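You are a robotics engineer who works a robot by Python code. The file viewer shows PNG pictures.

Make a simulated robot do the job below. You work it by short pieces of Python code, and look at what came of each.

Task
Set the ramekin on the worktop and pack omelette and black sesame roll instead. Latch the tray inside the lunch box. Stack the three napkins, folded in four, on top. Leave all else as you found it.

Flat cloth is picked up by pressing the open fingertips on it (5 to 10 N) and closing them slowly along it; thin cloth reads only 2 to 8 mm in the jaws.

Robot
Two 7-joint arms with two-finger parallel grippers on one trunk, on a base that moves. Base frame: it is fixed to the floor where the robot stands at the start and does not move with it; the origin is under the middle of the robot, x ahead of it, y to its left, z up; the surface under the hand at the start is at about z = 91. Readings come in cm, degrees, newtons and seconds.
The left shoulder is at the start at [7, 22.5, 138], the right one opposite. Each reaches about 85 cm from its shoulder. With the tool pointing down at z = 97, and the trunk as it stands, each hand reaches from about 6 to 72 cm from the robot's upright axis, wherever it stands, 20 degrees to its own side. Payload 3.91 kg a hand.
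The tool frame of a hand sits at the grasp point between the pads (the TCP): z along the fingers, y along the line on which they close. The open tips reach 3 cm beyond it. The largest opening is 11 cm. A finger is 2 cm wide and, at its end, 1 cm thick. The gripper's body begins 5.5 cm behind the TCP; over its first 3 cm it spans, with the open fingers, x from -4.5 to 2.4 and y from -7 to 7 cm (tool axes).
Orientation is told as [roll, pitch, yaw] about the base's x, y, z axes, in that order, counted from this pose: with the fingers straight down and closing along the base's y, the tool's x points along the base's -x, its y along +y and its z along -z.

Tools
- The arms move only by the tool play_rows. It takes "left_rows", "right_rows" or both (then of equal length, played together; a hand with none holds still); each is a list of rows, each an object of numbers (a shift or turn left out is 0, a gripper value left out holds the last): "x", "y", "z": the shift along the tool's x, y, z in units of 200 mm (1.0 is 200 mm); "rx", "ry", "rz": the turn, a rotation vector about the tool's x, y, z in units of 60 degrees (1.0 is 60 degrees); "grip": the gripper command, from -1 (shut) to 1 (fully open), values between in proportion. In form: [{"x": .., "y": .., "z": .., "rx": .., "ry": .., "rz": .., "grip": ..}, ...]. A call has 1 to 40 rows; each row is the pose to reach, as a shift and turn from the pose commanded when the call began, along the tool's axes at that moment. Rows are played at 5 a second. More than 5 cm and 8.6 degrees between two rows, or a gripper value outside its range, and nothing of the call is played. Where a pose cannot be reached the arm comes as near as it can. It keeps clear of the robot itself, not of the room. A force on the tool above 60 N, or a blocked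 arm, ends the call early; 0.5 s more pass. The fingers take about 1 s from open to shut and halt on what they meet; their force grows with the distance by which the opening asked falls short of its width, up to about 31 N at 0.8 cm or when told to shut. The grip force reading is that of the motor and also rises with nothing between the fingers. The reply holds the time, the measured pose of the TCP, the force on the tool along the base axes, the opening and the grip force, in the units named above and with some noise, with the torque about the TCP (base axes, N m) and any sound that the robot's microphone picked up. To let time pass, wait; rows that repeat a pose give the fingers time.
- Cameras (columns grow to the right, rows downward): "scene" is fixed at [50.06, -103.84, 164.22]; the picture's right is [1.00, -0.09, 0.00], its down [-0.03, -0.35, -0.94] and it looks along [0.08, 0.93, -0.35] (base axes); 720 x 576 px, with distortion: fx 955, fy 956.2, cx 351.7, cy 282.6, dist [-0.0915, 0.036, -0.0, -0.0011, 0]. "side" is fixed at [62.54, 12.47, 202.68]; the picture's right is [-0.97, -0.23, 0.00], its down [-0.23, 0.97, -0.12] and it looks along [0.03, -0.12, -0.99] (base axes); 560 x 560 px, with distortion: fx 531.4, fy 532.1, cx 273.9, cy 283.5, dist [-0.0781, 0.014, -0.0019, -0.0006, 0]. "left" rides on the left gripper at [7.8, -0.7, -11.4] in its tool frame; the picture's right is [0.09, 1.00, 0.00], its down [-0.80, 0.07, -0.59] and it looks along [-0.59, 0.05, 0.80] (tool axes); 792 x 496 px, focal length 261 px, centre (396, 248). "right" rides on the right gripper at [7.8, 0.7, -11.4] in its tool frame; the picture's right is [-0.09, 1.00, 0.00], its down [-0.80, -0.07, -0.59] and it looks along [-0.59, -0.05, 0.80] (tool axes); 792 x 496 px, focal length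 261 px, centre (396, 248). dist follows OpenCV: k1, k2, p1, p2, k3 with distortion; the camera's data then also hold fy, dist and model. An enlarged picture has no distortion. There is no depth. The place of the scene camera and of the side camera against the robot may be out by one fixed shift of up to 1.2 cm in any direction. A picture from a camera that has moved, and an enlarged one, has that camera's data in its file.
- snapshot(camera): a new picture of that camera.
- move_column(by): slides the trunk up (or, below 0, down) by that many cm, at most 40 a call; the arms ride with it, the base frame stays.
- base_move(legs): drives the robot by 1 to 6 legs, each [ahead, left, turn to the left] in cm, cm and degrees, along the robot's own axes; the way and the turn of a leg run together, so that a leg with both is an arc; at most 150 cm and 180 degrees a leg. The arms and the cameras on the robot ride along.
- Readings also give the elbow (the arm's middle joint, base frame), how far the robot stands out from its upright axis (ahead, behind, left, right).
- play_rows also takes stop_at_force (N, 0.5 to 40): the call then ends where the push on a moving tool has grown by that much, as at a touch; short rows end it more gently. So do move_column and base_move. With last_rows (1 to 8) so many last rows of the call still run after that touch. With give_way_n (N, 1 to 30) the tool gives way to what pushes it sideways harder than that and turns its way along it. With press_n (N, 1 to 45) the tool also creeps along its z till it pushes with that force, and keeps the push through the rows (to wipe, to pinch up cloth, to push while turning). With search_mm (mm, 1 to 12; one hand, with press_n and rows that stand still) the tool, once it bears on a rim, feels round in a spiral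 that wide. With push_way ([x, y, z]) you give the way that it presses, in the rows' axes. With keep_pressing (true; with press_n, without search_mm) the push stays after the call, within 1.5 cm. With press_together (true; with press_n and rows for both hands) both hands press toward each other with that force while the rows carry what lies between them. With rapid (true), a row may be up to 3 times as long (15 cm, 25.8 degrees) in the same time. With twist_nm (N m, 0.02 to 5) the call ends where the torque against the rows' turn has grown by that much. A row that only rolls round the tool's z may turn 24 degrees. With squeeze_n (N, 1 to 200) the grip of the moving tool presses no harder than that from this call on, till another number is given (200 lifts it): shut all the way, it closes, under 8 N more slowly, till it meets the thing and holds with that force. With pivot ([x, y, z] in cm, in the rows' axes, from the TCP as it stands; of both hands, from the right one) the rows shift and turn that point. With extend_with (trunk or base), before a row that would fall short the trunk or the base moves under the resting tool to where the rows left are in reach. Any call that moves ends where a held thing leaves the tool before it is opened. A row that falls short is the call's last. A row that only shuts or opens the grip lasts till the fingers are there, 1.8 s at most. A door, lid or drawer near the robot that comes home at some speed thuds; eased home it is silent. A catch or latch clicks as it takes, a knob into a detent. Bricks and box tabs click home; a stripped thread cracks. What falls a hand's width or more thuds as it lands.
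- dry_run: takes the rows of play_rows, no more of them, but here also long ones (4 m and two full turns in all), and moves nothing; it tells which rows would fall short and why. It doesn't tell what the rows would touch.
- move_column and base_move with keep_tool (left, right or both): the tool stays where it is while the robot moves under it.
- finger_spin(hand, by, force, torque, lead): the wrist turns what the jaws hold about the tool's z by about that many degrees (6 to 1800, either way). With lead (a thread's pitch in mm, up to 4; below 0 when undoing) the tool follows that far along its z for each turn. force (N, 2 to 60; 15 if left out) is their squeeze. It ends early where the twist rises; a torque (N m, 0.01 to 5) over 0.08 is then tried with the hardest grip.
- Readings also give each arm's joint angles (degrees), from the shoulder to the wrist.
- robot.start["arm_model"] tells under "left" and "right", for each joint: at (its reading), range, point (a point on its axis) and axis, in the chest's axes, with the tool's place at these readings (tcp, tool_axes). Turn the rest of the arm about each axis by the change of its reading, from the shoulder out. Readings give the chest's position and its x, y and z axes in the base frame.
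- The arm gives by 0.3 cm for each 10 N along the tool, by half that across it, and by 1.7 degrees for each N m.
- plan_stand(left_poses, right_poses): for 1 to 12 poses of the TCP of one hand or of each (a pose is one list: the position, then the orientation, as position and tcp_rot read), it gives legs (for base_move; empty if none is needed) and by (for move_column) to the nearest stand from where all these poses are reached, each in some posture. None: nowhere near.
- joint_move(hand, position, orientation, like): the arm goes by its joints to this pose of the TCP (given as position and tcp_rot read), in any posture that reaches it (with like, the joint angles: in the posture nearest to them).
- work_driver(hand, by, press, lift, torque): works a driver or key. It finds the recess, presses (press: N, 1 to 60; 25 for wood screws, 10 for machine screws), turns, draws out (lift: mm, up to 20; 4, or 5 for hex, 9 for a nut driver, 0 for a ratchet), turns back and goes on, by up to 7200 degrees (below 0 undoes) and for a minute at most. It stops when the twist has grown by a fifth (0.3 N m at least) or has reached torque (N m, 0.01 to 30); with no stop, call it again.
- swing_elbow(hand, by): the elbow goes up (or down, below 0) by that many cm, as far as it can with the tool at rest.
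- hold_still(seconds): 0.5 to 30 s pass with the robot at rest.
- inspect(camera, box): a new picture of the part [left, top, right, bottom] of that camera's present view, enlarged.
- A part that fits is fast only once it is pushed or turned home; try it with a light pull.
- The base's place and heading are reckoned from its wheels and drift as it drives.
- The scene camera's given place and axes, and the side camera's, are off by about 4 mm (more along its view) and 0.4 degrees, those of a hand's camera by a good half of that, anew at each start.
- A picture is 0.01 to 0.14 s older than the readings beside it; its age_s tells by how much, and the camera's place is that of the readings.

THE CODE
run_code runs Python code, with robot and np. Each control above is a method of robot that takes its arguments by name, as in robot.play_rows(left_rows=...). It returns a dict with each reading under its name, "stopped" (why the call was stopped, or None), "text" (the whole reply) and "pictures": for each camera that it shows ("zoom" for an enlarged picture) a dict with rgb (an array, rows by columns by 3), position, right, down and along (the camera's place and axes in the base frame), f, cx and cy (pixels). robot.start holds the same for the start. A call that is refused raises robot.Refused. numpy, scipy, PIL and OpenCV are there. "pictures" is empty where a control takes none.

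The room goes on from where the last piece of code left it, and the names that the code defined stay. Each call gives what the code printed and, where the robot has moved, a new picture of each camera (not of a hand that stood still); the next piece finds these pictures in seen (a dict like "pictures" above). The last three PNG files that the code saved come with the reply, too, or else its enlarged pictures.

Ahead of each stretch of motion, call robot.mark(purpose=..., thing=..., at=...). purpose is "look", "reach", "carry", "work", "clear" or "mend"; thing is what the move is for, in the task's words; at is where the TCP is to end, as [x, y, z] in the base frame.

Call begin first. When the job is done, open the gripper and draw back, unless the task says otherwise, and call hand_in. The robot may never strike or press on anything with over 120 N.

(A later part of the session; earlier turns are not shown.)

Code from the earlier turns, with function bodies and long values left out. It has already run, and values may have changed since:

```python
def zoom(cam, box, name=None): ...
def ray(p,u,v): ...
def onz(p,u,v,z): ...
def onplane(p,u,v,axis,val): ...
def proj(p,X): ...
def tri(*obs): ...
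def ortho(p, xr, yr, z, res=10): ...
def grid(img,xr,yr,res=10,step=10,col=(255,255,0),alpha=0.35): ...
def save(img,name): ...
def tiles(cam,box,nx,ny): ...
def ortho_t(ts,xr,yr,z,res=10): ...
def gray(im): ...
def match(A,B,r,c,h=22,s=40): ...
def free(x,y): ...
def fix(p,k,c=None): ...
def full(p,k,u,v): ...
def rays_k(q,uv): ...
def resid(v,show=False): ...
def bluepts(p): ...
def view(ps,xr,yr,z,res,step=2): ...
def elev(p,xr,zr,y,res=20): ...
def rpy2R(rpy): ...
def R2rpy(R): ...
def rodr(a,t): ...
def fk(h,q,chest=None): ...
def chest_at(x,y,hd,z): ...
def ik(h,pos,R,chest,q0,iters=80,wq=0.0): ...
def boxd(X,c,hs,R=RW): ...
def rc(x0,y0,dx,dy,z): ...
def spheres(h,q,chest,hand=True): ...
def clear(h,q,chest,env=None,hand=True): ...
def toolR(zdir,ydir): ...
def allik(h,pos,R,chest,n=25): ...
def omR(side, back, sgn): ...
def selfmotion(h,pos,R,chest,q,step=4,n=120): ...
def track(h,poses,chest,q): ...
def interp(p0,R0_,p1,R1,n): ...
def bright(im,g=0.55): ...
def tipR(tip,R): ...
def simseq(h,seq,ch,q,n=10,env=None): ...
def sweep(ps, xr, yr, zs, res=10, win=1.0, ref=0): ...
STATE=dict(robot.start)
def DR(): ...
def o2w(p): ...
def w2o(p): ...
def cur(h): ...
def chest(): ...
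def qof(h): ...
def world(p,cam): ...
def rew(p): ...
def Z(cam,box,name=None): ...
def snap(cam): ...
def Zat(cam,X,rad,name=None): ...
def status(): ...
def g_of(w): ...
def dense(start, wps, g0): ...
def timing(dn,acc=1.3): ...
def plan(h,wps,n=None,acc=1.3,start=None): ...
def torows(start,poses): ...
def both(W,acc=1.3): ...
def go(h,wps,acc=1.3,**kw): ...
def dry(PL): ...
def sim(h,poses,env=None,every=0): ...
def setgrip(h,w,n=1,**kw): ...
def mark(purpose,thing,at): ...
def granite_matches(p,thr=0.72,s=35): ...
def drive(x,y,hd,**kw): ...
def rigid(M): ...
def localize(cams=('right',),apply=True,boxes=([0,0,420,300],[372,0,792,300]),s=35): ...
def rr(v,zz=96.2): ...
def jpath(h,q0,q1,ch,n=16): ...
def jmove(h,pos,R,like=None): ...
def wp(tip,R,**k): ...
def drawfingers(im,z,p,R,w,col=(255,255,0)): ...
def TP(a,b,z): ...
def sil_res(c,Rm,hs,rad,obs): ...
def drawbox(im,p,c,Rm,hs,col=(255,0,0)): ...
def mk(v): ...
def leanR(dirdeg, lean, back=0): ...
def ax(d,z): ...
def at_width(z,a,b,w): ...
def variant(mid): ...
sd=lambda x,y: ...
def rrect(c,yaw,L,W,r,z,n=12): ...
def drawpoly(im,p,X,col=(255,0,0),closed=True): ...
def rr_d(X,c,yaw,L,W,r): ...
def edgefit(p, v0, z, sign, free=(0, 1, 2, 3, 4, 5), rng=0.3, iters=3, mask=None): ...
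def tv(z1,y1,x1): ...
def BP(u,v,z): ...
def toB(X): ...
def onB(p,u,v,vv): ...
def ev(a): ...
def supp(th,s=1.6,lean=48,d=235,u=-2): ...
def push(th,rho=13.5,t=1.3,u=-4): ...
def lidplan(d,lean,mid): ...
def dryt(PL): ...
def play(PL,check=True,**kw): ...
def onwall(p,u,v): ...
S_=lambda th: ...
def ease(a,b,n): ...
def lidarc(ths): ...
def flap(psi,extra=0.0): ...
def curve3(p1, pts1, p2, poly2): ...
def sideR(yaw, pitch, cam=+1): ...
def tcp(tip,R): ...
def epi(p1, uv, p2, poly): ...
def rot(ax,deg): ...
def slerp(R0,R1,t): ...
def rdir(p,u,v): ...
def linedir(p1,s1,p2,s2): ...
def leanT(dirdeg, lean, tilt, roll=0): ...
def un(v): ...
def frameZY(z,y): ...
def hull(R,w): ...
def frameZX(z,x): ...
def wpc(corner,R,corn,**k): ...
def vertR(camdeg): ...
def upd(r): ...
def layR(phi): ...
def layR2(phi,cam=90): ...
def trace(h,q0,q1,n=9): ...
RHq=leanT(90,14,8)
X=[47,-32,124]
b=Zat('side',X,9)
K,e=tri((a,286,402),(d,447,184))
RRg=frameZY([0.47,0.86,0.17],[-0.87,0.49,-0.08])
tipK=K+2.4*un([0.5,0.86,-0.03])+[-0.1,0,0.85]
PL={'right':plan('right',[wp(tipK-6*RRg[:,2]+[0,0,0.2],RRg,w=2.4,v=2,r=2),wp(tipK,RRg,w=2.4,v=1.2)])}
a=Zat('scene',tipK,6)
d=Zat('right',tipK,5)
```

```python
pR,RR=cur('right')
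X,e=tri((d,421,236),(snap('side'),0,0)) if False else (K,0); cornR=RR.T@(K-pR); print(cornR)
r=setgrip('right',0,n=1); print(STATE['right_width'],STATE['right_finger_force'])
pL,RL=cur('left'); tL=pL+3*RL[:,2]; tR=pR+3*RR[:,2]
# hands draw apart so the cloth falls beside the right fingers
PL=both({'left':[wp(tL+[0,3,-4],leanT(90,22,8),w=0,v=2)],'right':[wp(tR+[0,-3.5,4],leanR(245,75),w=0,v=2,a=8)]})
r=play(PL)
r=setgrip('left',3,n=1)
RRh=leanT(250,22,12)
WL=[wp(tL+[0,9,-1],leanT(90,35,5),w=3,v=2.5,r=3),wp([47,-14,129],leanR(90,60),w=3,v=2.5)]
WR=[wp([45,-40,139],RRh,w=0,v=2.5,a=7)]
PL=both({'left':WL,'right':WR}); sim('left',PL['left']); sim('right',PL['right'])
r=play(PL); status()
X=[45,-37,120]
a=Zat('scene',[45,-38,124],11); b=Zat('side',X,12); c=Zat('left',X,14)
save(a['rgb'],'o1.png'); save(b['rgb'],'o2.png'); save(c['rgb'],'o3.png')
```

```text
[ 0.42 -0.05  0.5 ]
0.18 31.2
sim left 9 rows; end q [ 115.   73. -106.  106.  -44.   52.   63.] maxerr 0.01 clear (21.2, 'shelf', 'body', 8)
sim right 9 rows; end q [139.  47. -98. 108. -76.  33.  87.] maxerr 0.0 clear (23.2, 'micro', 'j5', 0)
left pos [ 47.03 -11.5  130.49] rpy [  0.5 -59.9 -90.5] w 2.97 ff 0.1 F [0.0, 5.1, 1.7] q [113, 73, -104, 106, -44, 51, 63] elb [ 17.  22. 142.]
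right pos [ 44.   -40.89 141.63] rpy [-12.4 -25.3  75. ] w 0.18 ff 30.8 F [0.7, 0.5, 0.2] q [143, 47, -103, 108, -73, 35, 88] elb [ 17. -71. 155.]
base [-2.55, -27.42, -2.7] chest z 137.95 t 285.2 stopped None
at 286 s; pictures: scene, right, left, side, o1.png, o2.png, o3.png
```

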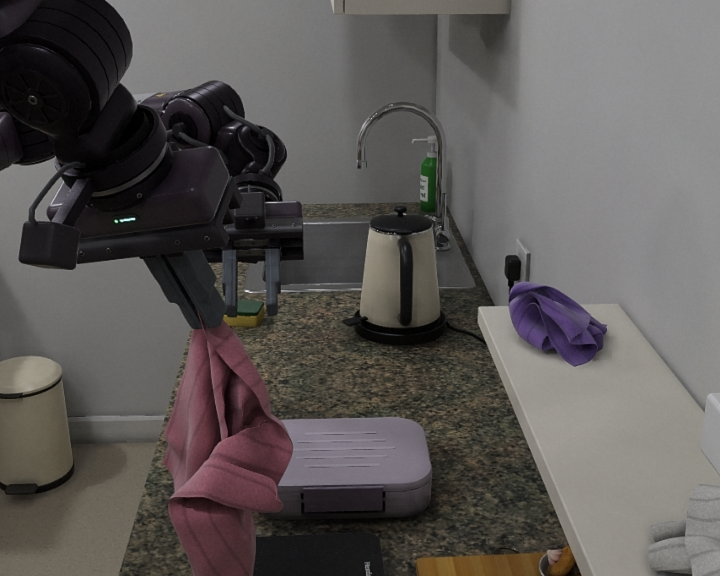

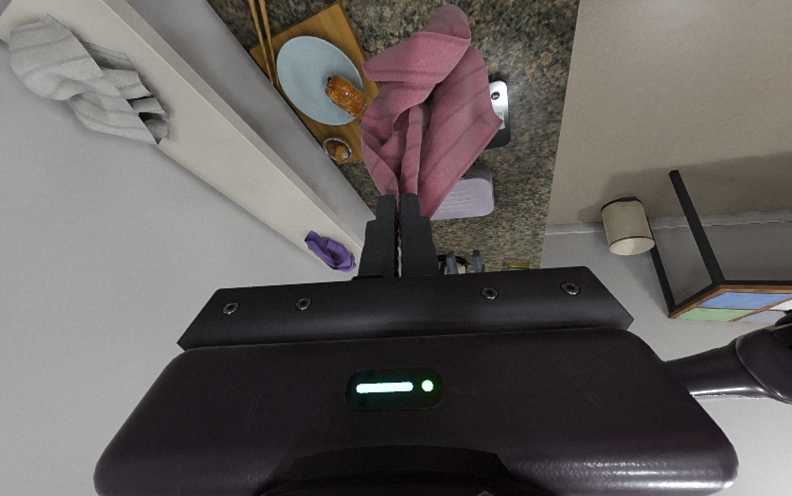

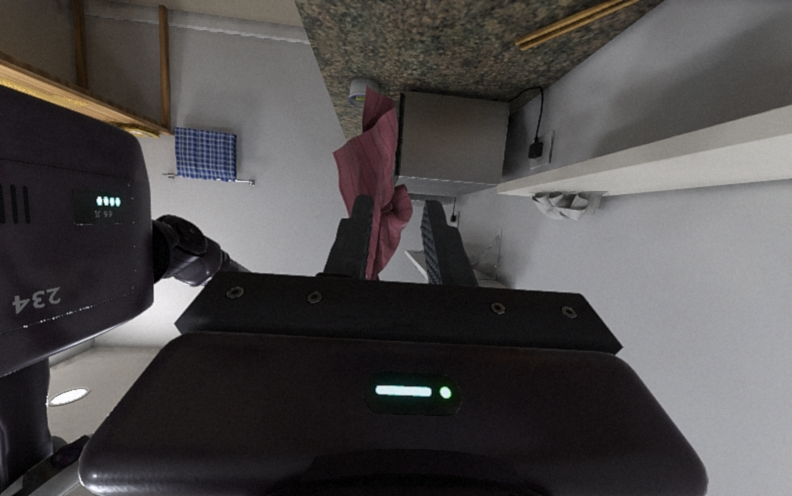

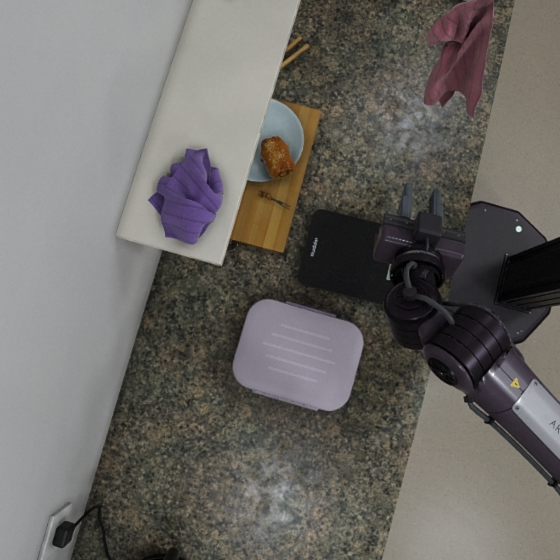

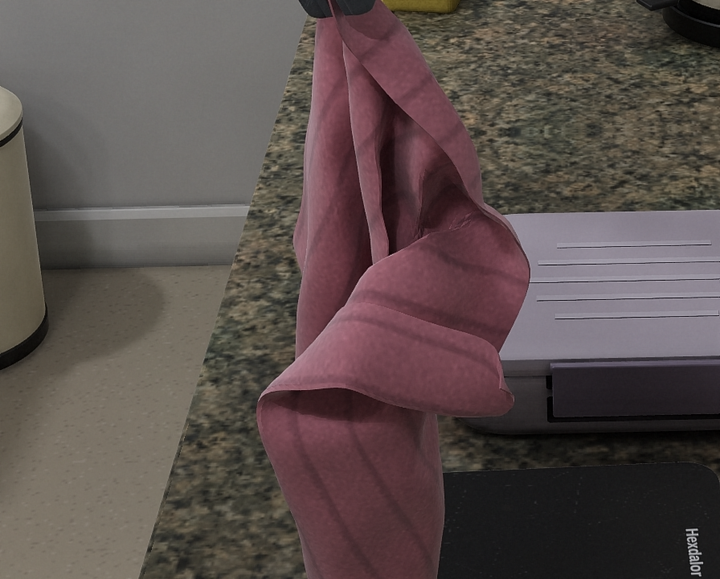

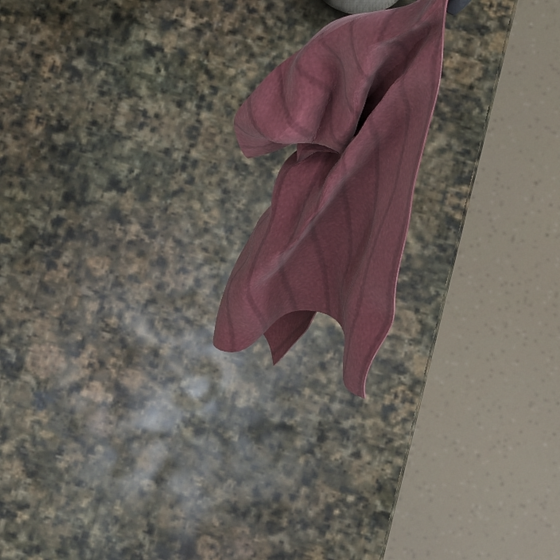

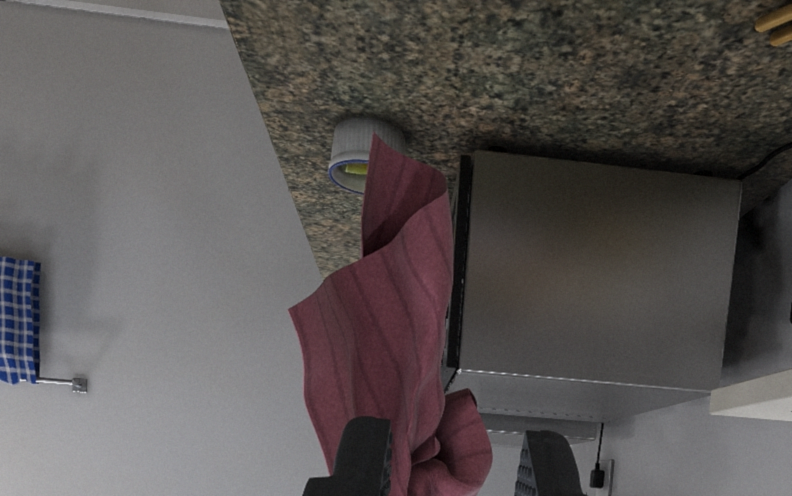

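```python
K1,e=tri((b,365,397),(c,289,309)); print(K1,e)
for uv in [(352,394),(343,383),(343,350),(341,325)]:
    print('bot',epi(b,uv,c,[(289,309),(305,299),(320,287),(326,277),(345,267),(365,256),(392,240)])[:2])
for uv in [(368,372),(380,350),(392,325),(396,280)]:
    print('up',epi(b,uv,c,[(289,309),(297,335),(304,360),(305,400),(318,440),(330,475)])[:2])
pR,RR=cur('right'); print(np.linalg.norm(K1-pR-RR@cornR)); print(RR.round(2))
d=Zat('right',[44,-38,124],12); save(d['rgb'],'o1.png')
```

```text
[ 39.58 -30.37 122.03] [0.01 0.01]
bot (array([ 40.12, -30.62, 121.56]), np.float64(0.0))
bot (array([ 40.51, -31.44, 120.91]), np.float64(0.01))
bot (array([ 40.55, -33.88, 119.74]), np.float64(0.0))
bot (array([ 40.66, -35.77, 118.81]), np.float64(0.01))
up (array([ 40.16, -30.78, 123.78]), np.float64(0.0))
up (array([ 39.3 , -33.01, 122.11]), np.float64(0.0))
up (array([ 38.61, -35.17, 120.93]), np.float64(0.0))
up (array([ 41.03, -33.1 , 128.46]), np.float64(0.0))
22.27890903719952
[[-0.23 -0.92  0.32]
 [-0.87  0.34  0.35]
 [-0.43 -0.19 -0.88]]
at 287 s; pictures: o1.png
```

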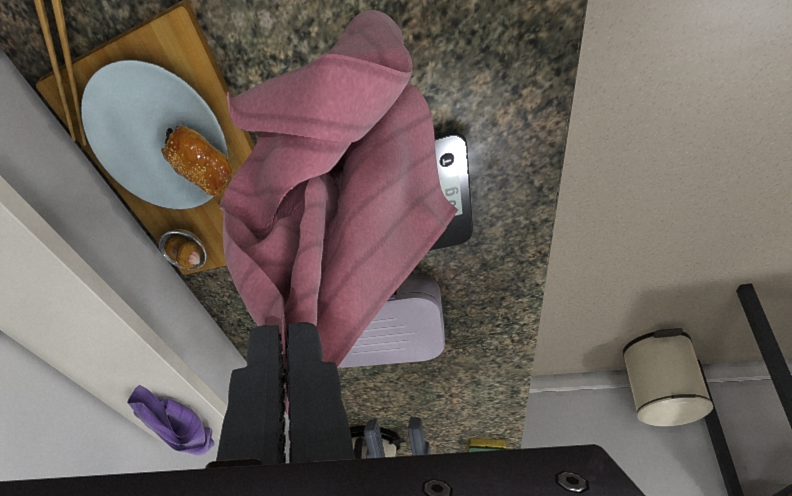

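```python
RLg=frameZY([0.29,-0.95,0.05],[0.95,0.29,-0.05]); 
tipK=K1+2.5*RLg[:,2]-0.3*RLg[:,0]
PL={'left':plan('left',[wp(tipK-6*RLg[:,2],RLg,w=2.8,v=2.5,r=2.5),wp(tipK,RLg,w=2.8,v=1.2)])}
sim('left',PL['left'])
mark('reach','pink napkin',tcp(tipK,RLg))
r=play(PL); status()
b=Zat('side',K1,6); c=Zat('left',K1,5); 
save(b['rgb'],'o1.png'); save(c['rgb'],'o2.png')
```

```text
sim left 13 rows; end q [  77.   62. -114.  128.   24.    9.   67.] maxerr 0.01 clear (18.2, 'scale', 'cam', 11)
left pos [ 39.41 -29.96 122.39] rpy [-128.9  -85.7   56.1] w 2.97 ff 0.0 F [-0.4, 5.1, 1.5] q [79, 61, -116, 128, 25, 9, 68] elb [ 22.  20. 134.]
right pos [ 44.01 -40.96 141.62] rpy [-12.3 -25.3  75. ] w 0.18 ff 31.1 F [-0.5, 0.6, -0.1] q [143, 47, -103, 109, -73, 35, 88] elb [ 17. -71. 155.]
base [-2.55, -27.42, -2.7] chest z 137.99 t 290.5 stopped None
at 291 s; pictures: scene, left, side, o1.png, o2.png
```

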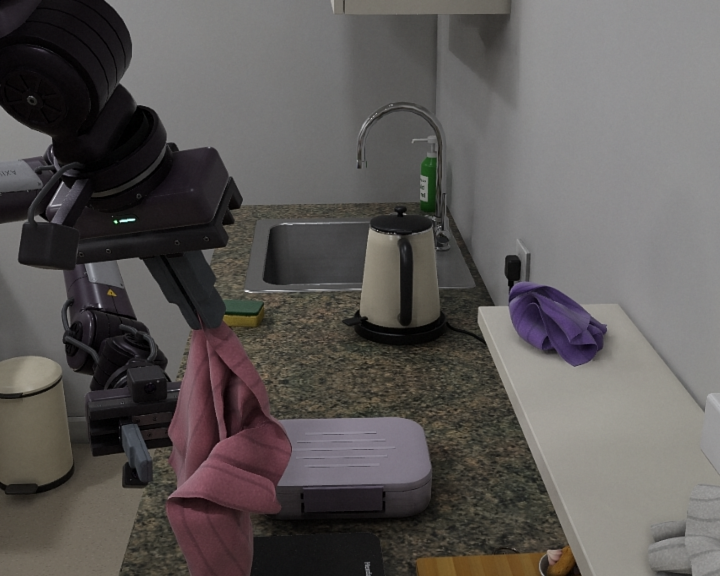

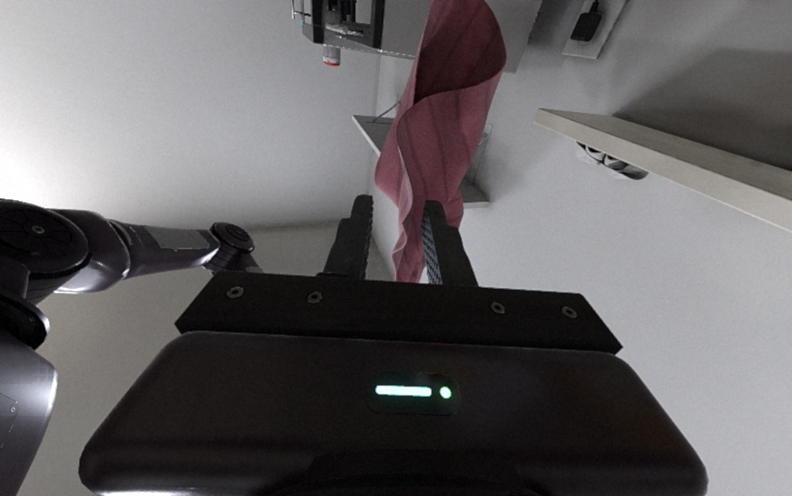

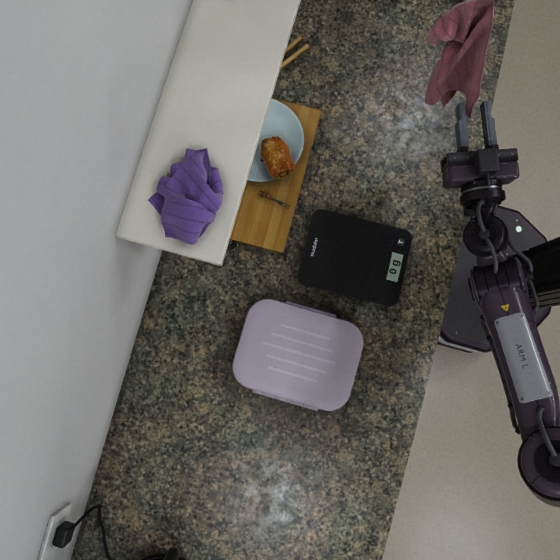

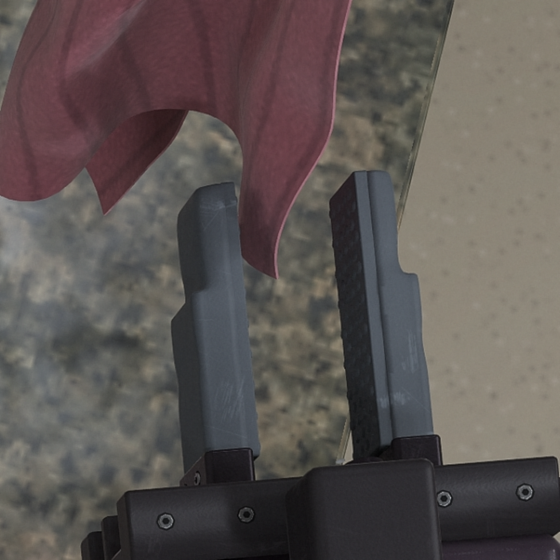

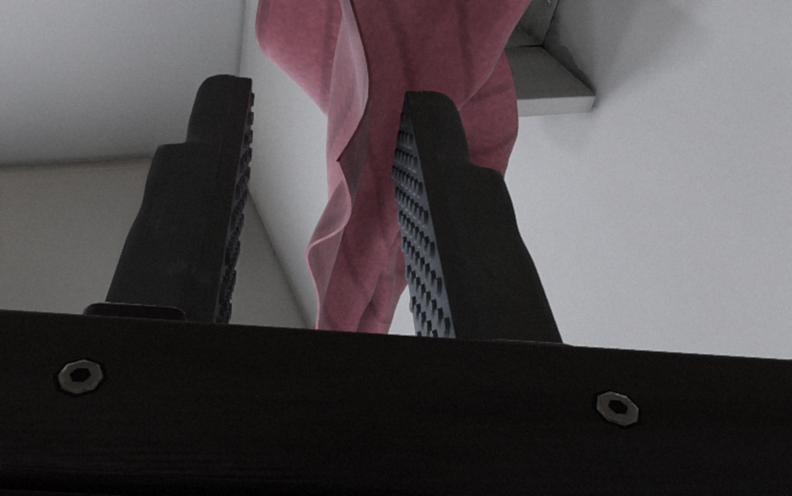

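```python
pL,RL=cur('left')
X,e=tri((c,338,160),(b,277,279)); cornL=RL.T@(X-pL); print(cornL,e)
r=setgrip('left',0,n=1); print(STATE['left_width'],STATE['left_finger_force'])
RLs=leanT(90,30,12); RRs=leanT(270,25,12)
PL=both({'left':[wpc([42.3,-28.8,124],RLs,cornL,w=0,v=2,a=6)],'right':[wpc([42.3,-52.2,124],RRs,cornR,w=0,v=2,a=6)]},acc=0.8)
sim('left',PL['left']); sim('right',PL['right'])
print([round(float(np.linalg.norm((l[0]+l[1]@cornL)-(q[0]+q[1]@cornR))),1) for l,q in zip(PL['left'],PL['right'])])
mark('work','pink napkin',PL['left'][-1][0])
r=play(PL); status()
b=Zat('side',[44,-40,110],16); save(b['rgb'],'o1.png')
```

```text
[0.52 0.08 0.59] [0.09 0.09]
0.18 31.5
sim left 13 rows; end q [ 123.   39. -108.  121.  -48.   13.   89.] maxerr 0.02 clear (18.9, 'scale', 'cam', 0)
sim right 13 rows; end q [ 132.   71. -118.  118.  -67.   27.   48.] maxerr 0.01 clear (17.1, 'micro', 'cam', 12)
[22.0, 21.3, 20.6, 20.1, 19.8, 19.7, 19.8, 20.1, 20.7, 21.4, 22.3, 23.0, 23.4]
left pos [ 42.04 -29.   124.68] rpy [ 14.2 -29.5 -97.1] w 0.18 ff 30.7 F [0.1, -0.2, 0.8] q [123, 40, -108, 121, -47, 13, 89] elb [ 27.  12. 151.]
right pos [ 42.25 -52.05 124.65] rpy [-13.4 -24.7  95.6] w 0.18 ff 30.4 F [1.7, 1.9, -1.2] q [130, 72, -116, 118, -68, 26, 48] elb [ 12. -79. 145.]
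base [-2.55, -27.42, -2.7] chest z 138.06 t 296.0 stopped None
at 296 s; pictures: scene, right, left, side, o1.png
```

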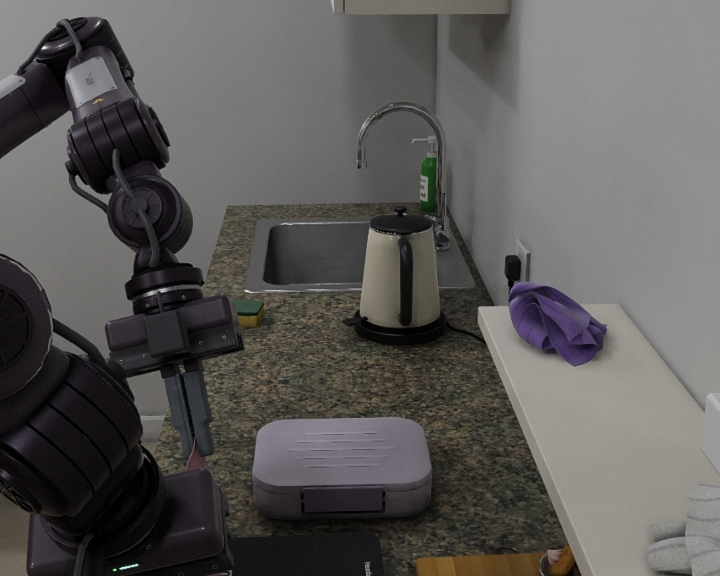

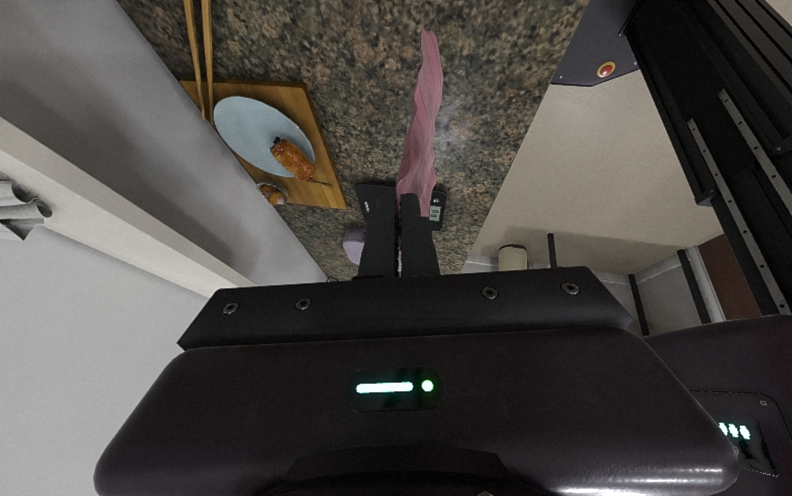

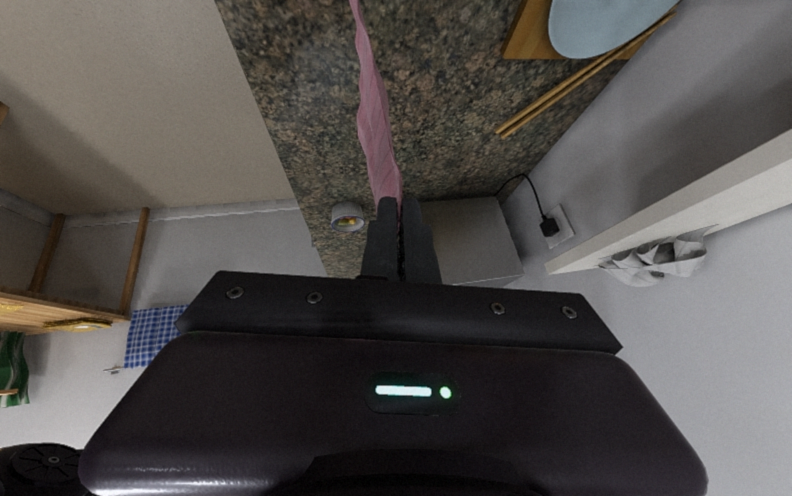

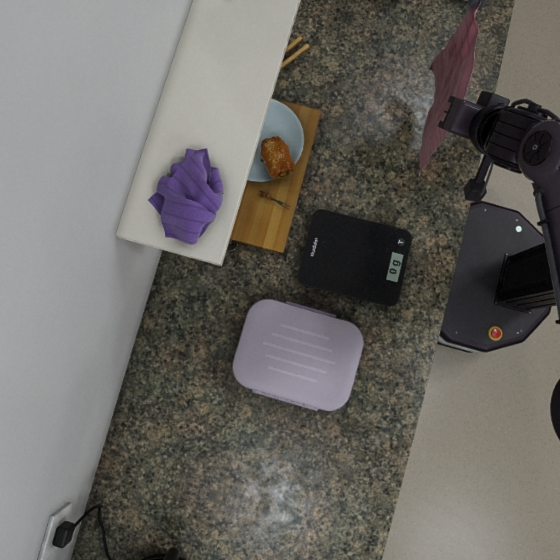

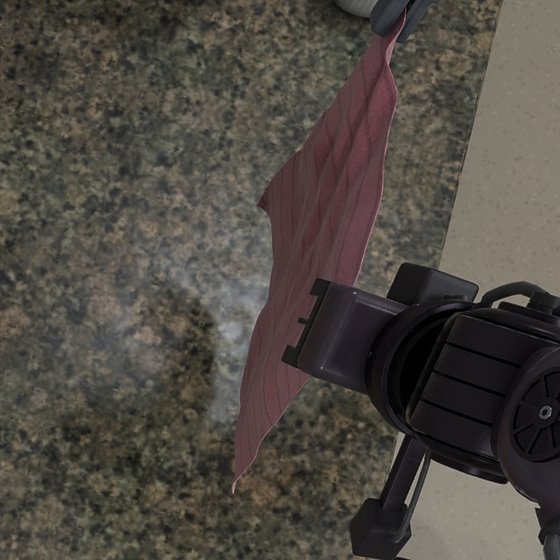

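```python
mark('carry','pink napkin',[40,15,125])
r=drive(-5,17,-2.2)
localize(('left','right')); status()
b=Zat('side',[32,38,91],20); save(b['rgb'],'o1.png')
```

```text
drive [-4.52 44.21  0.  ] None time: 299.8 | chest axes: [[0.9986, -0.053, -0.0036], [0.053, 0.9986, 0.0026], [0.0034, -0.0028, 1.0]]
left 286 201 rot -0.06 shift [-0.38  0.02] at [ 46. -36.] rms 0.076 scale 1.0016
right 300 192 rot -0.08 shift [-0.11  0.73] at [61. 32.] rms 0.108 scale 1.0042
D [-0.1   0.81  0.38]
left pos [ 39.26  15.19 124.71] rpy [ 14.2 -29.4 -97.4] w 0.18 ff 31.1 F [0.5, 3.2, -0.2] q [123, 40, -108, 121, -47, 13, 89] elb [ 25.  56. 151.]
right pos [ 39.35  -7.79 124.56] rpy [-13.4 -24.8  95.2] w 0.18 ff 30.8 F [0.2, 1.1, -1.5] q [130, 72, -116, 118, -68, 26, 48] elb [  9. -34. 145.]
base [-4.52, 16.65, -3.0] chest z 138.06 t 299.8 stopped None
at 301 s; pictures: scene, right, left, side, o1.png
```

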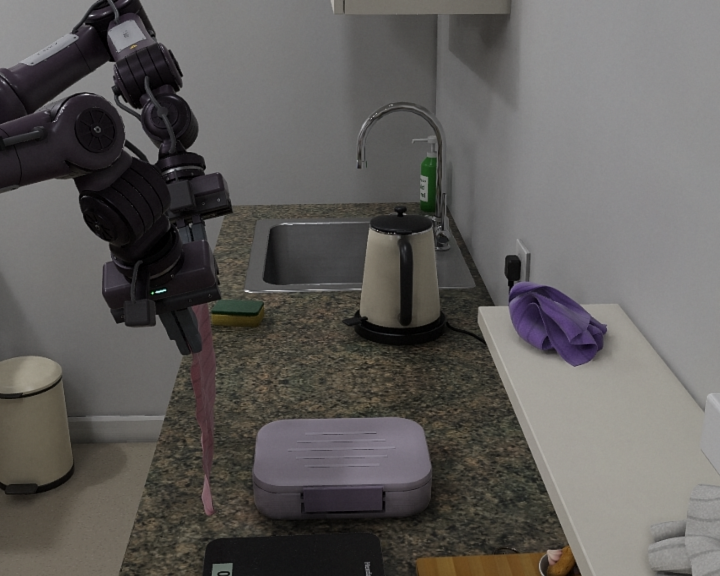

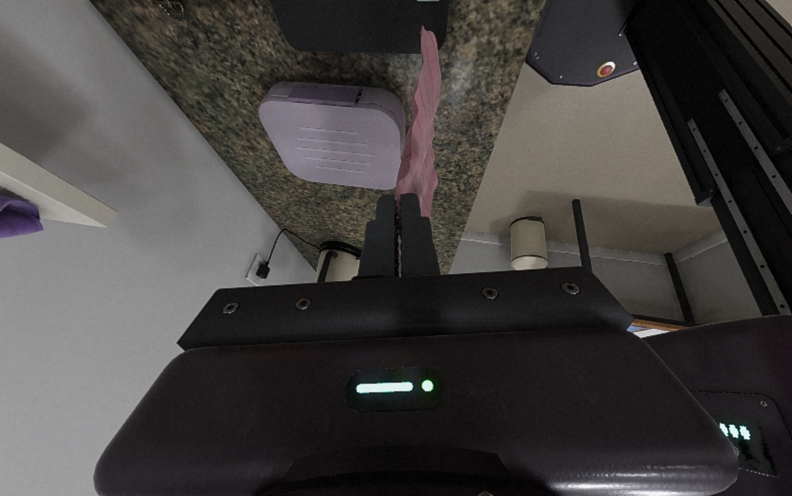

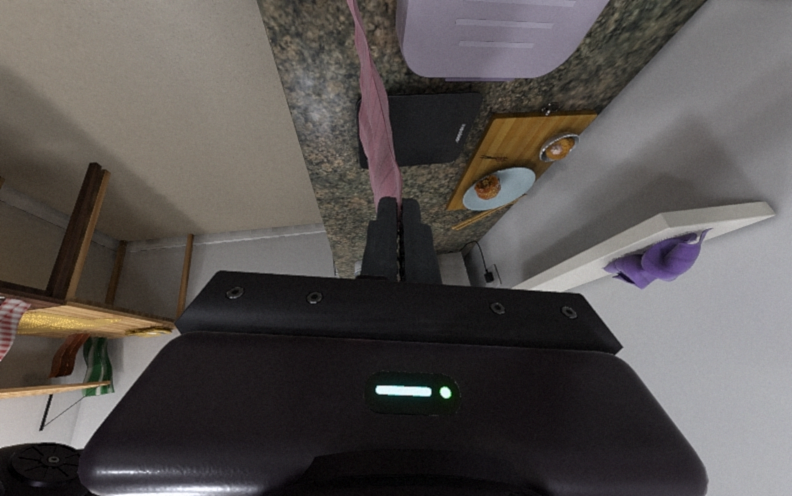

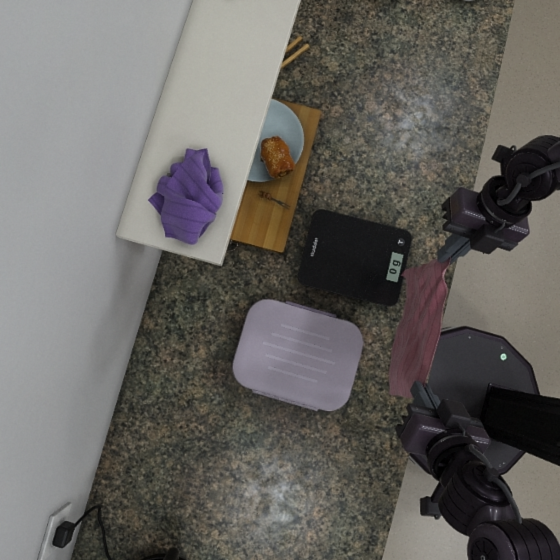

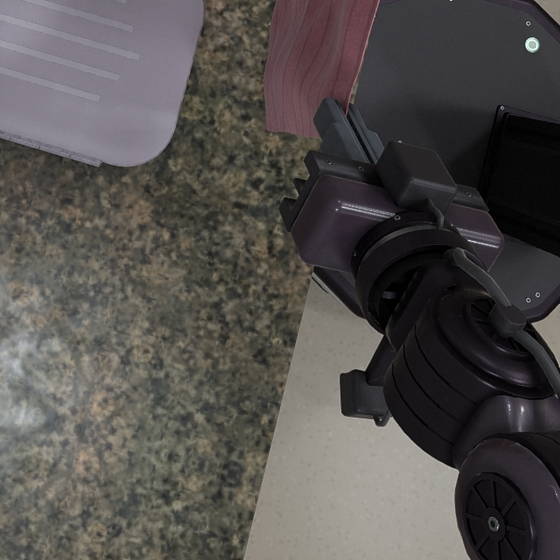

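```python
E1,E2_=onz(b,310,280,91),onz(b,244,558,91); print(E1,E2_)
def xedge(y): return E1[0]+(E2_[0]-E1[0])*(y-E1[1])/(E2_[1]-E1[1])
YAW=23; ef=np.array([np.cos(np.radians(YAW)),np.sin(np.radians(YAW)),0]); el=np.array([-ef[1],ef[0],0]); QY=rot([0,0,1],YAW)
FLt=np.array([xedge(47)-4.7,47,0]); print(FLt)
def LP(s,l,z): return FLt+s*ef+l*el+[0,0,z]
def laydown(cornL,cornR,lamL,lamR,W=23.5,z0=0):
    path=[(-1.8,118.5,2.8,2),(-1.5,116.0,2.0,1.5),(1.9,112.3,1.6,2),(7.4,107.8,1.6,2),(12.4,104.3,1.6,0)]
    phis=[3,5,10,18,25]
    WL=[wpc(LP(s,-0.2,z+z0),QY@leanT(90,lamL,ph),cornL,w=0,v=v,r=r_) for (s,z,v,r_),ph in zip(path,phis)]
    WR=[wpc(LP(s,-0.2-W,z+z0),QY@leanT(270,lamR,ph),cornR,w=0,v=v,r=r_) for (s,z,v,r_),ph in zip(path,phis)]
    return both({'left':WL,'right':WR},acc=0.7)
PL=laydown(cornL,cornR,30,25)
sim('left',PL['left'],every=5); sim('right',PL['right'],every=5)
print([round(float(np.linalg.norm((l[0]+l[1]@cornL)-(q[0]+q[1]@cornR))),1) for l,q in zip(PL['left'],PL['right'])])
print(dryt(PL))
s2=snap('scene'); s1=snap('side'); d=snap('right')
print('BR',tri((s2,209,517),(d,425,28)), 'BL',tri((s1,391,394),(s2,205,440)))
```

```text
[30.08 29.14 91.  ] [31.02 53.64 91.  ]
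[26.06 47.    0.  ]
0 [ 38.9  15.9 124.6] [ 123.   41. -109.  123.  -47.   13.   89.] 0.0 (32.6, 'box', 'body')
5 [ 33.8  26.4 122.7] [ 128.   67. -113.  139.  -55.   13.   87.] 0.0 (32.6, 'box', 'body')
10 [ 27.8  38.9 120.5] [ 152.  106. -130.  144.  -84.   19.   68.] 1.2 (33.8, 'top', 'body')
15 [ 25.8  46.5 115.4] [ 119.  125. -107.  144.  -81.   12.   48.] 0.0 (29.3, 'top', 'body')
20 [ 31.2  48.8 109.9] [ 118.  122. -122.  134.  -64.   -1.   34.] 0.0 (22.7, 'top', 'body')
25 [ 36.8  51.2 105.3] [ 121.  115. -137.  123.  -45.   -6.   22.] 0.0 (15.9, 'top', 'body')
sim left 27 rows; end q [ 121.  115. -139.  122.  -43.   -6.   21.] maxerr 1.57 clear (15.4, 'top', 'body', 26)
0 [ 39.2  -7.1 124.4] [ 130.   71. -116.  119.  -67.   26.   49.] 0.0 (28.7, 'shelf', 'body')
5 [ 37.2   4.2 122.5] [ 124.   54. -113.  123.  -57.   25.   63.] 0.0 (29.6, 'shelf', 'body')
10 [ 34.8  17.6 120.3] [ 116.   30. -107.  116.  -50.   24.   73.] 0.0 (28.7, 'box', 'body')
15 [ 35.1  25.3 115. ] [ 109.   15. -109.  106.  -45.   17.   71.] 0.0 (23.7, 'box', 'body')
20 [ 40.4  27.5 109.7] [ 103.   10. -115.   97.  -37.    9.   62.] 0.0 (17.8, 'box', 'body')
25 [ 45.9  29.9 105.2] [  96.    5. -119.   84.  -28.    4.   53.] 0.0 (11.0, 'box', 'body')
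sim right 27 rows; end q [  95.    4. -120.   83.  -27.    3.   52.] maxerr 0.01 clear (10.5, 'box', 'body', 26)
[23.3, 23.2, 23.1, 23.0, 22.9, 22.8, 22.7, 22.7, 22.6, 22.7, 22.7, 22.7, 22.8, 23.4, 23.5, 23.5, 23.5, 23.5, 23.5, 23.5, 23.5, 23.5, 23.5, 23.5, 23.5, 23.5, 23.5]
left hand would fall short: row 9, 10, 11, 12, 13, 14, 15, 16 (row 9: joint 4 at its end (1 is at the shoulder); short by 2.7 cm and 2.0 degrees; another posture of the arm reaches the last pose; with extend_with the robot looks for a place from which the rows are in reach)
BR (array([ 40.71,  -6.78, 100.07]), array([0.31, 0.31])) BL (array([38.12, 16.59, 97.16]), array([0.26, 0.26]))
at 301 s; pictures: scene, side
```

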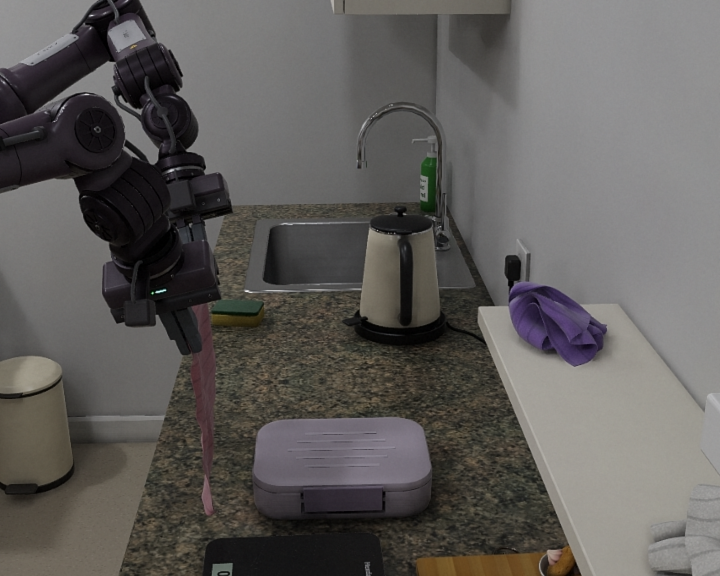

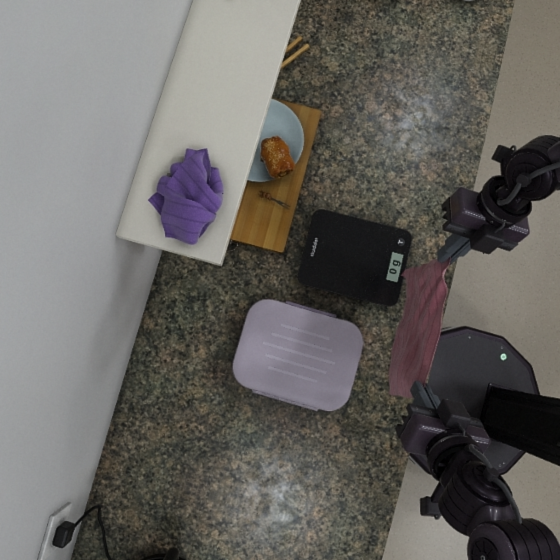

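```python
FLt=np.array([xedge(52)-4.7,52,0]); print(FLt)
def laydown(cornL,cornR,lamL,lamR,W=23.5,z0=0,first=True):
    path=[(4,120.5,3.0,5),(-1.8,117.2,2.2,1.5),(-0.9,115.2,1.8,1),(1.9,112.3,1.6,2),(7.4,107.8,1.6,2),(12.4,104.3,1.6,0)]
    ls=[-7,0,0,0,0,0]
    phL=[-5,-12,-10,0,12,22]; phR=[8,8,8,10,18,25]
    WL=[wpc(LP(s,l-0.2,z+z0),QY@leanT(90,lamL,ph),cornL,w=0,v=v,r=r_) for (s,z,v,r_),ph,l in zip(path,phL,ls)]
    WR=[wpc(LP(s,l-0.2-W,z+z0),QY@leanT(270,lamR,ph),cornR,w=0,v=v,r=r_) for (s,z,v,r_),ph,l in zip(path,phR,ls)]
    PL=both({'left':WL,'right':WR},acc=0.7)
    # keep the right hand in step with the left: same offset at every row once the turn is done
    return PL
PL=laydown(cornL,cornR,34,25)
sim('left',PL['left'],every=5); sim('right',PL['right'],every=5)
print([(round(float(np.linalg.norm((l[0]+l[1]@cornL)-(q[0]+q[1]@cornR))),1),round(float(((l[0]+l[1]@cornL)-(q[0]+q[1]@cornR))@ef),1),round(float(((l[0]+l[1]@cornL)-(q[0]+q[1]@cornR))[2]),1)) for l,q in zip(PL['left'],PL['right'])])
print(dryt(PL))
```

```text
[26.25 52.    0.  ]
0 [ 39.1  15.9 124.6] [ 123.   41. -109.  122.  -47.   13.   89.] 0.0 (32.6, 'box', 'body')
5 [ 36.8  27.4 123.4] [ 127.   67. -114.  132.  -54.   18.   83.] 0.0 (32.6, 'box', 'body')
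10 [ 33.9  41.5 121.9] [ 132.   96. -115.  130.  -75.   26.   66.] 0.0 (34.4, 'top', 'cam')
15 [ 26.8  50.  118.8] [102. 112. -91. 127. -83.  34.  49.] 0.0 (30.6, 'top', 'body')
20 [ 28.4  52.6 112.8] [  98.  117. -100.  125.  -69.   23.   38.] 0.0 (25.8, 'top', 'body')
25 [ 33.8  54.9 107.9] [  98.  113. -112.  119.  -50.   13.   28.] 0.0 (19.9, 'top', 'body')
sim left 30 rows; end q [  98.  109. -120.  113.  -36.   11.   22.] maxerr 0.02 clear (15.5, 'top', 'body', 29)
0 [ 39.4  -7.1 124.5] [ 130.   71. -116.  118.  -67.   26.   49.] 0.0 (28.6, 'shelf', 'body')
5 [ 40.3   4.8 123.3] [ 123.   51. -112.  117.  -56.   25.   60.] 0.0 (27.2, 'shelf', 'body')
10 [ 41.3  19.3 121.7] [ 116.   24. -108.  103.  -50.   26.   65.] 0.0 (28.0, 'shelf', 'cam')
15 [ 35.7  28.5 118.7] [ 111.   10. -105.  101.  -48.   20.   73.] 0.0 (27.5, 'box', 'body')
20 [ 37.4  31.2 112.7] [ 105.    4. -110.   95.  -42.   13.   69.] 0.0 (21.6, 'box', 'cam')
25 [ 42.9  33.5 107.7] [  99.   -1. -116.   84.  -34.    7.   60.] 0.0 (15.6, 'box', 'body')
sim right 30 rows; end q [  94.   -5. -119.   75.  -28.    5.   55.] maxerr 0.01 clear (11.7, 'box', 'body', 29)
[(23.3, 8.9, 0.0), (23.2, 8.5, 0.0), (23.2, 8.0, 0.0), (23.1, 7.2, -0.0), (23.1, 6.5, -0.0), (23.1, 5.7, -0.0), (23.2, 4.9, -0.0), (23.3, 4.1, -0.0), (23.4, 3.3, -0.0), (23.5, 2.5, -0.0), (23.7, 1.8, -0.1), (23.8, 0.9, -0.1), (23.7, 0.3, -0.1), (23.6, 0.0, -0.0), (23.5, -0.0, -0.0), (23.5, -0.0, -0.0), (23.5, -0.0, -0.0), (23.5, 0.0, -0.0), (23.5, 0.0, -0.0), (23.5, 0.0, -0.0), (23.5, 0.0, -0.0), (23.5, 0.0, -0.0), (23.5, 0.0, -0.0), (23.5, 0.0, -0.0), (23.5, 0.0, -0.0), (23.5, 0.0, -0.0), (23.5, 0.0, -0.0), (23.5, 0.0, -0.0), (23.5, 0.0, -0.0), (23.5, 0.0, 0.0)]
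every row is in reach
at 301 s; pictures: scene, side
```

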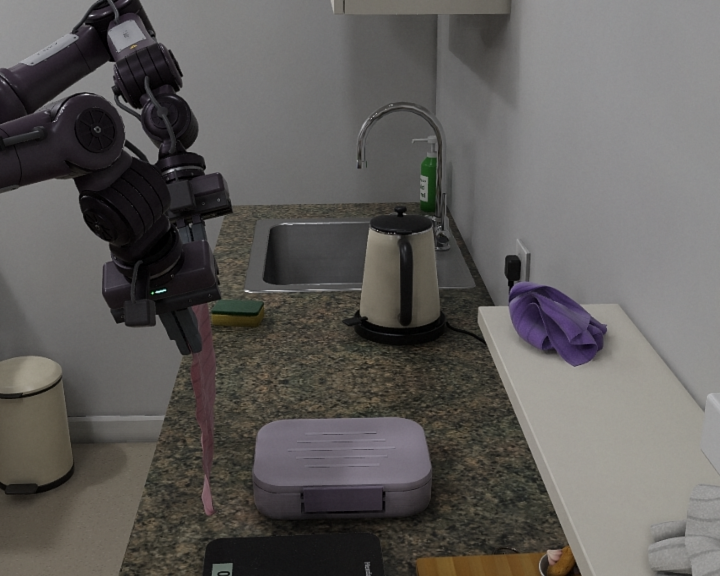

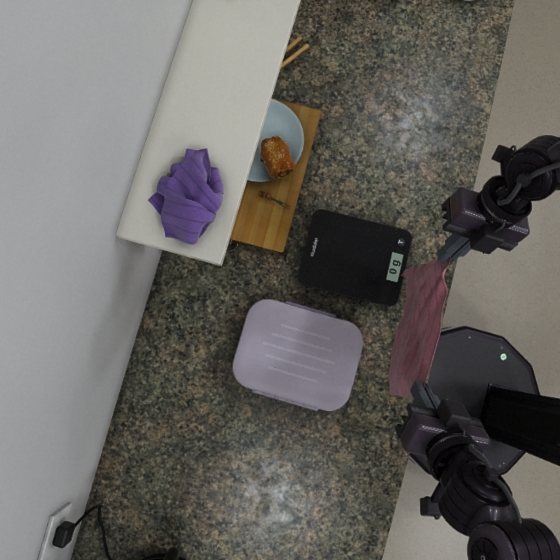

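```python
def laydown(cornL,cornR,lamL,lamR,W=23.5,z0=0):
    path=[(3,120.5,2.8,5),(-1.8,117.4,1.5,1.2),(-1.1,115.3,1.2,1),(1.9,112.3,1.5,2),(7.4,107.8,1.6,2),(12.4,104.3,1.6,0)]
    ls=[-6,0,0,0,0,0]
    phL=[-6,-12,-10,0,12,22]; phR=[8,8,8,10,18,25]
    WL=[wpc(LP(s,l-0.2,z+z0),QY@leanT(90,lamL,ph),cornL,w=0,v=v,r=r_) for (s,z,v,r_),ph,l in zip(path,phL,ls)]
    WR=[wpc(LP(s,l-0.2-W,z+z0),QY@leanT(270,lamR,ph),cornR,w=0,v=v,r=r_) for (s,z,v,r_),ph,l in zip(path,phR,ls)]
    return both({'left':WL,'right':WR},acc=0.6)
PL=laydown(cornL,cornR,34,25); print(len(PL['left']))
mark('work','pink napkin',PL['left'][-1][0])
r=play(PL); status()
b=Zat('side',LP(6,-12,92),17); save(b['rgb'],'o1.png')
```

```text
33
left pos [ 37.51  56.65 104.89] rpy [ 26.  -31.2 -81. ] w 0.18 ff 31.1 F [-0.5, 2.7, 2.2] q [84, 106, -110, 114, -30, 11, 25] elb [ -2.  69. 138.]
right pos [ 46.59  35.24 104.73] rpy [-27.2 -22.4 124. ] w 0.18 ff 31.1 F [0.1, 1.7, -0.7] q [94, -4, -119, 75, -28, 4, 55] elb [ 31.  -3. 139.]
base [-4.52, 16.68, -3.0] chest z 138.02 t 308.3 stopped None
at 308 s; pictures: scene, right, left, side, o1.png
```

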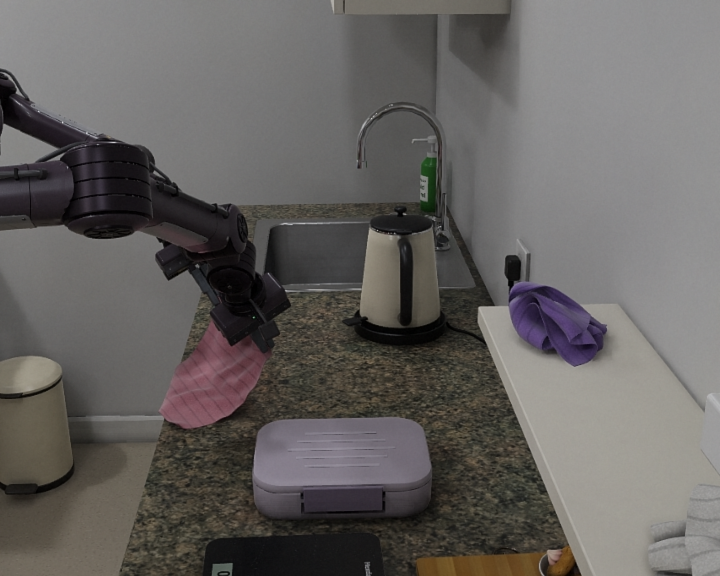

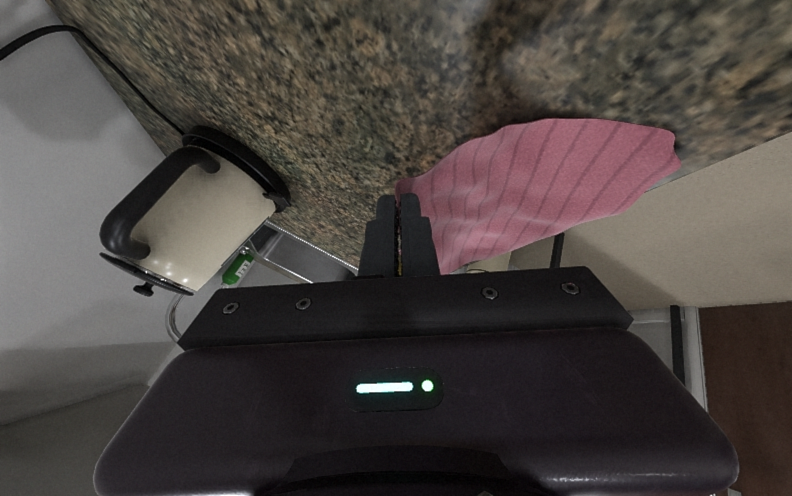

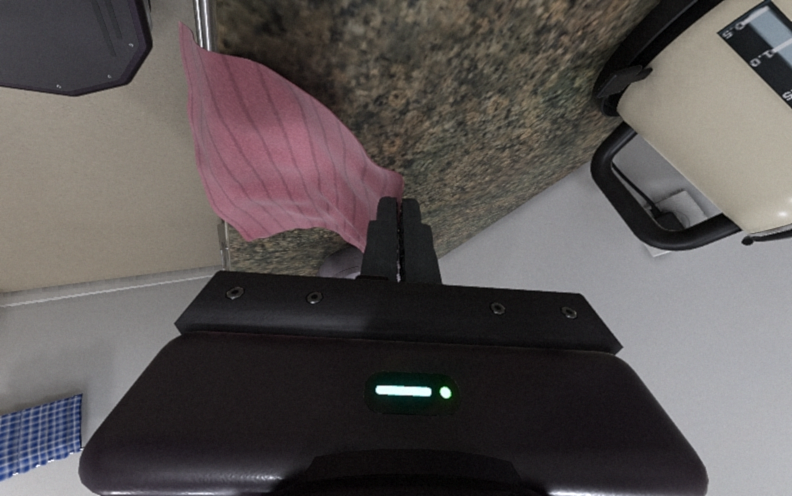

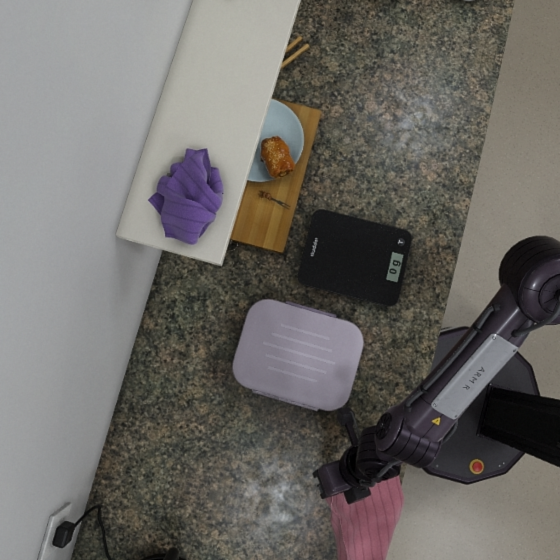

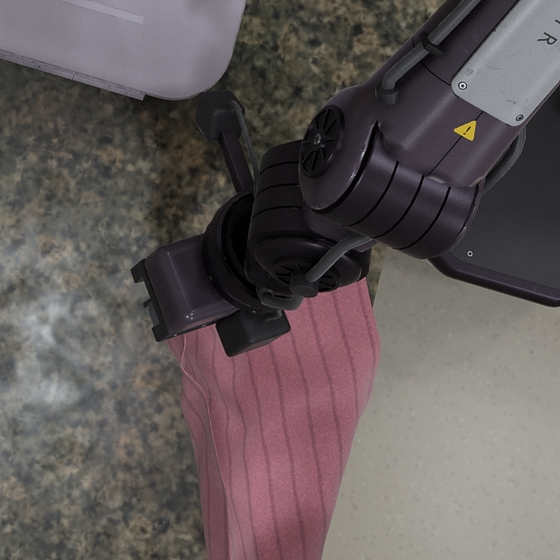

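```python
localize(('left','right'))
c=snap('left'); d=snap('right'); s2=snap('scene')
FR,e=tri((d,672,131),(c,246,240),(s2,186,428)); print('FR',FR,e,'s,l',(FR-FLt)@ef,(FR-FLt)@el, onz(d,672,131,91.15))
o=np.array(c['position']); dd=rdir(c,181,22)
for z in (90,88,86,84): 
    X=o+dd*(z-o[2])/dd[2]; print(X.round(1),round(X[0]-xedge(X[1]),1),round((X-FLt)@el,1))
X=onz(c,205,50,91.1); print('crossing',X,xedge(X[1]),(X-FLt)@ef,(X-FLt)@el)
cz=Z('left',[130,0,330,125]); save(cz['rgb'],'o1.png')
a=Zat('scene',LP(3,-10,91),13); save(a['rgb'],'o2.png')
```

```text
left 220 109 rot 0.02 shift [ 0.24 -0.54] at [68. 43.] rms 0.072 scale 1.0035
right 149 75 rot -0.03 shift [0.1  0.09] at [61. 51.] rms 0.058 scale 1.0062
D [0.09 0.35 0.34]
FR [33.45 30.46 91.05] [0.78 1.36 0.84] s,l -1.7915387645294458 -22.639739441504062 [34.46 30.12 91.15]
[29.7 55.6 90. ] -1.4 2.0
[29.6 54.4 88. ] -1.5 0.9
[29.5 53.2 86. ] -1.5 -0.1
[29.5 52.1 84. ] -1.5 -1.2
crossing [30.57 55.05 91.1 ] 31.069020791548418 5.163430085759281 1.1245743913575357
at 308 s; pictures: o1.png, o2.png
```

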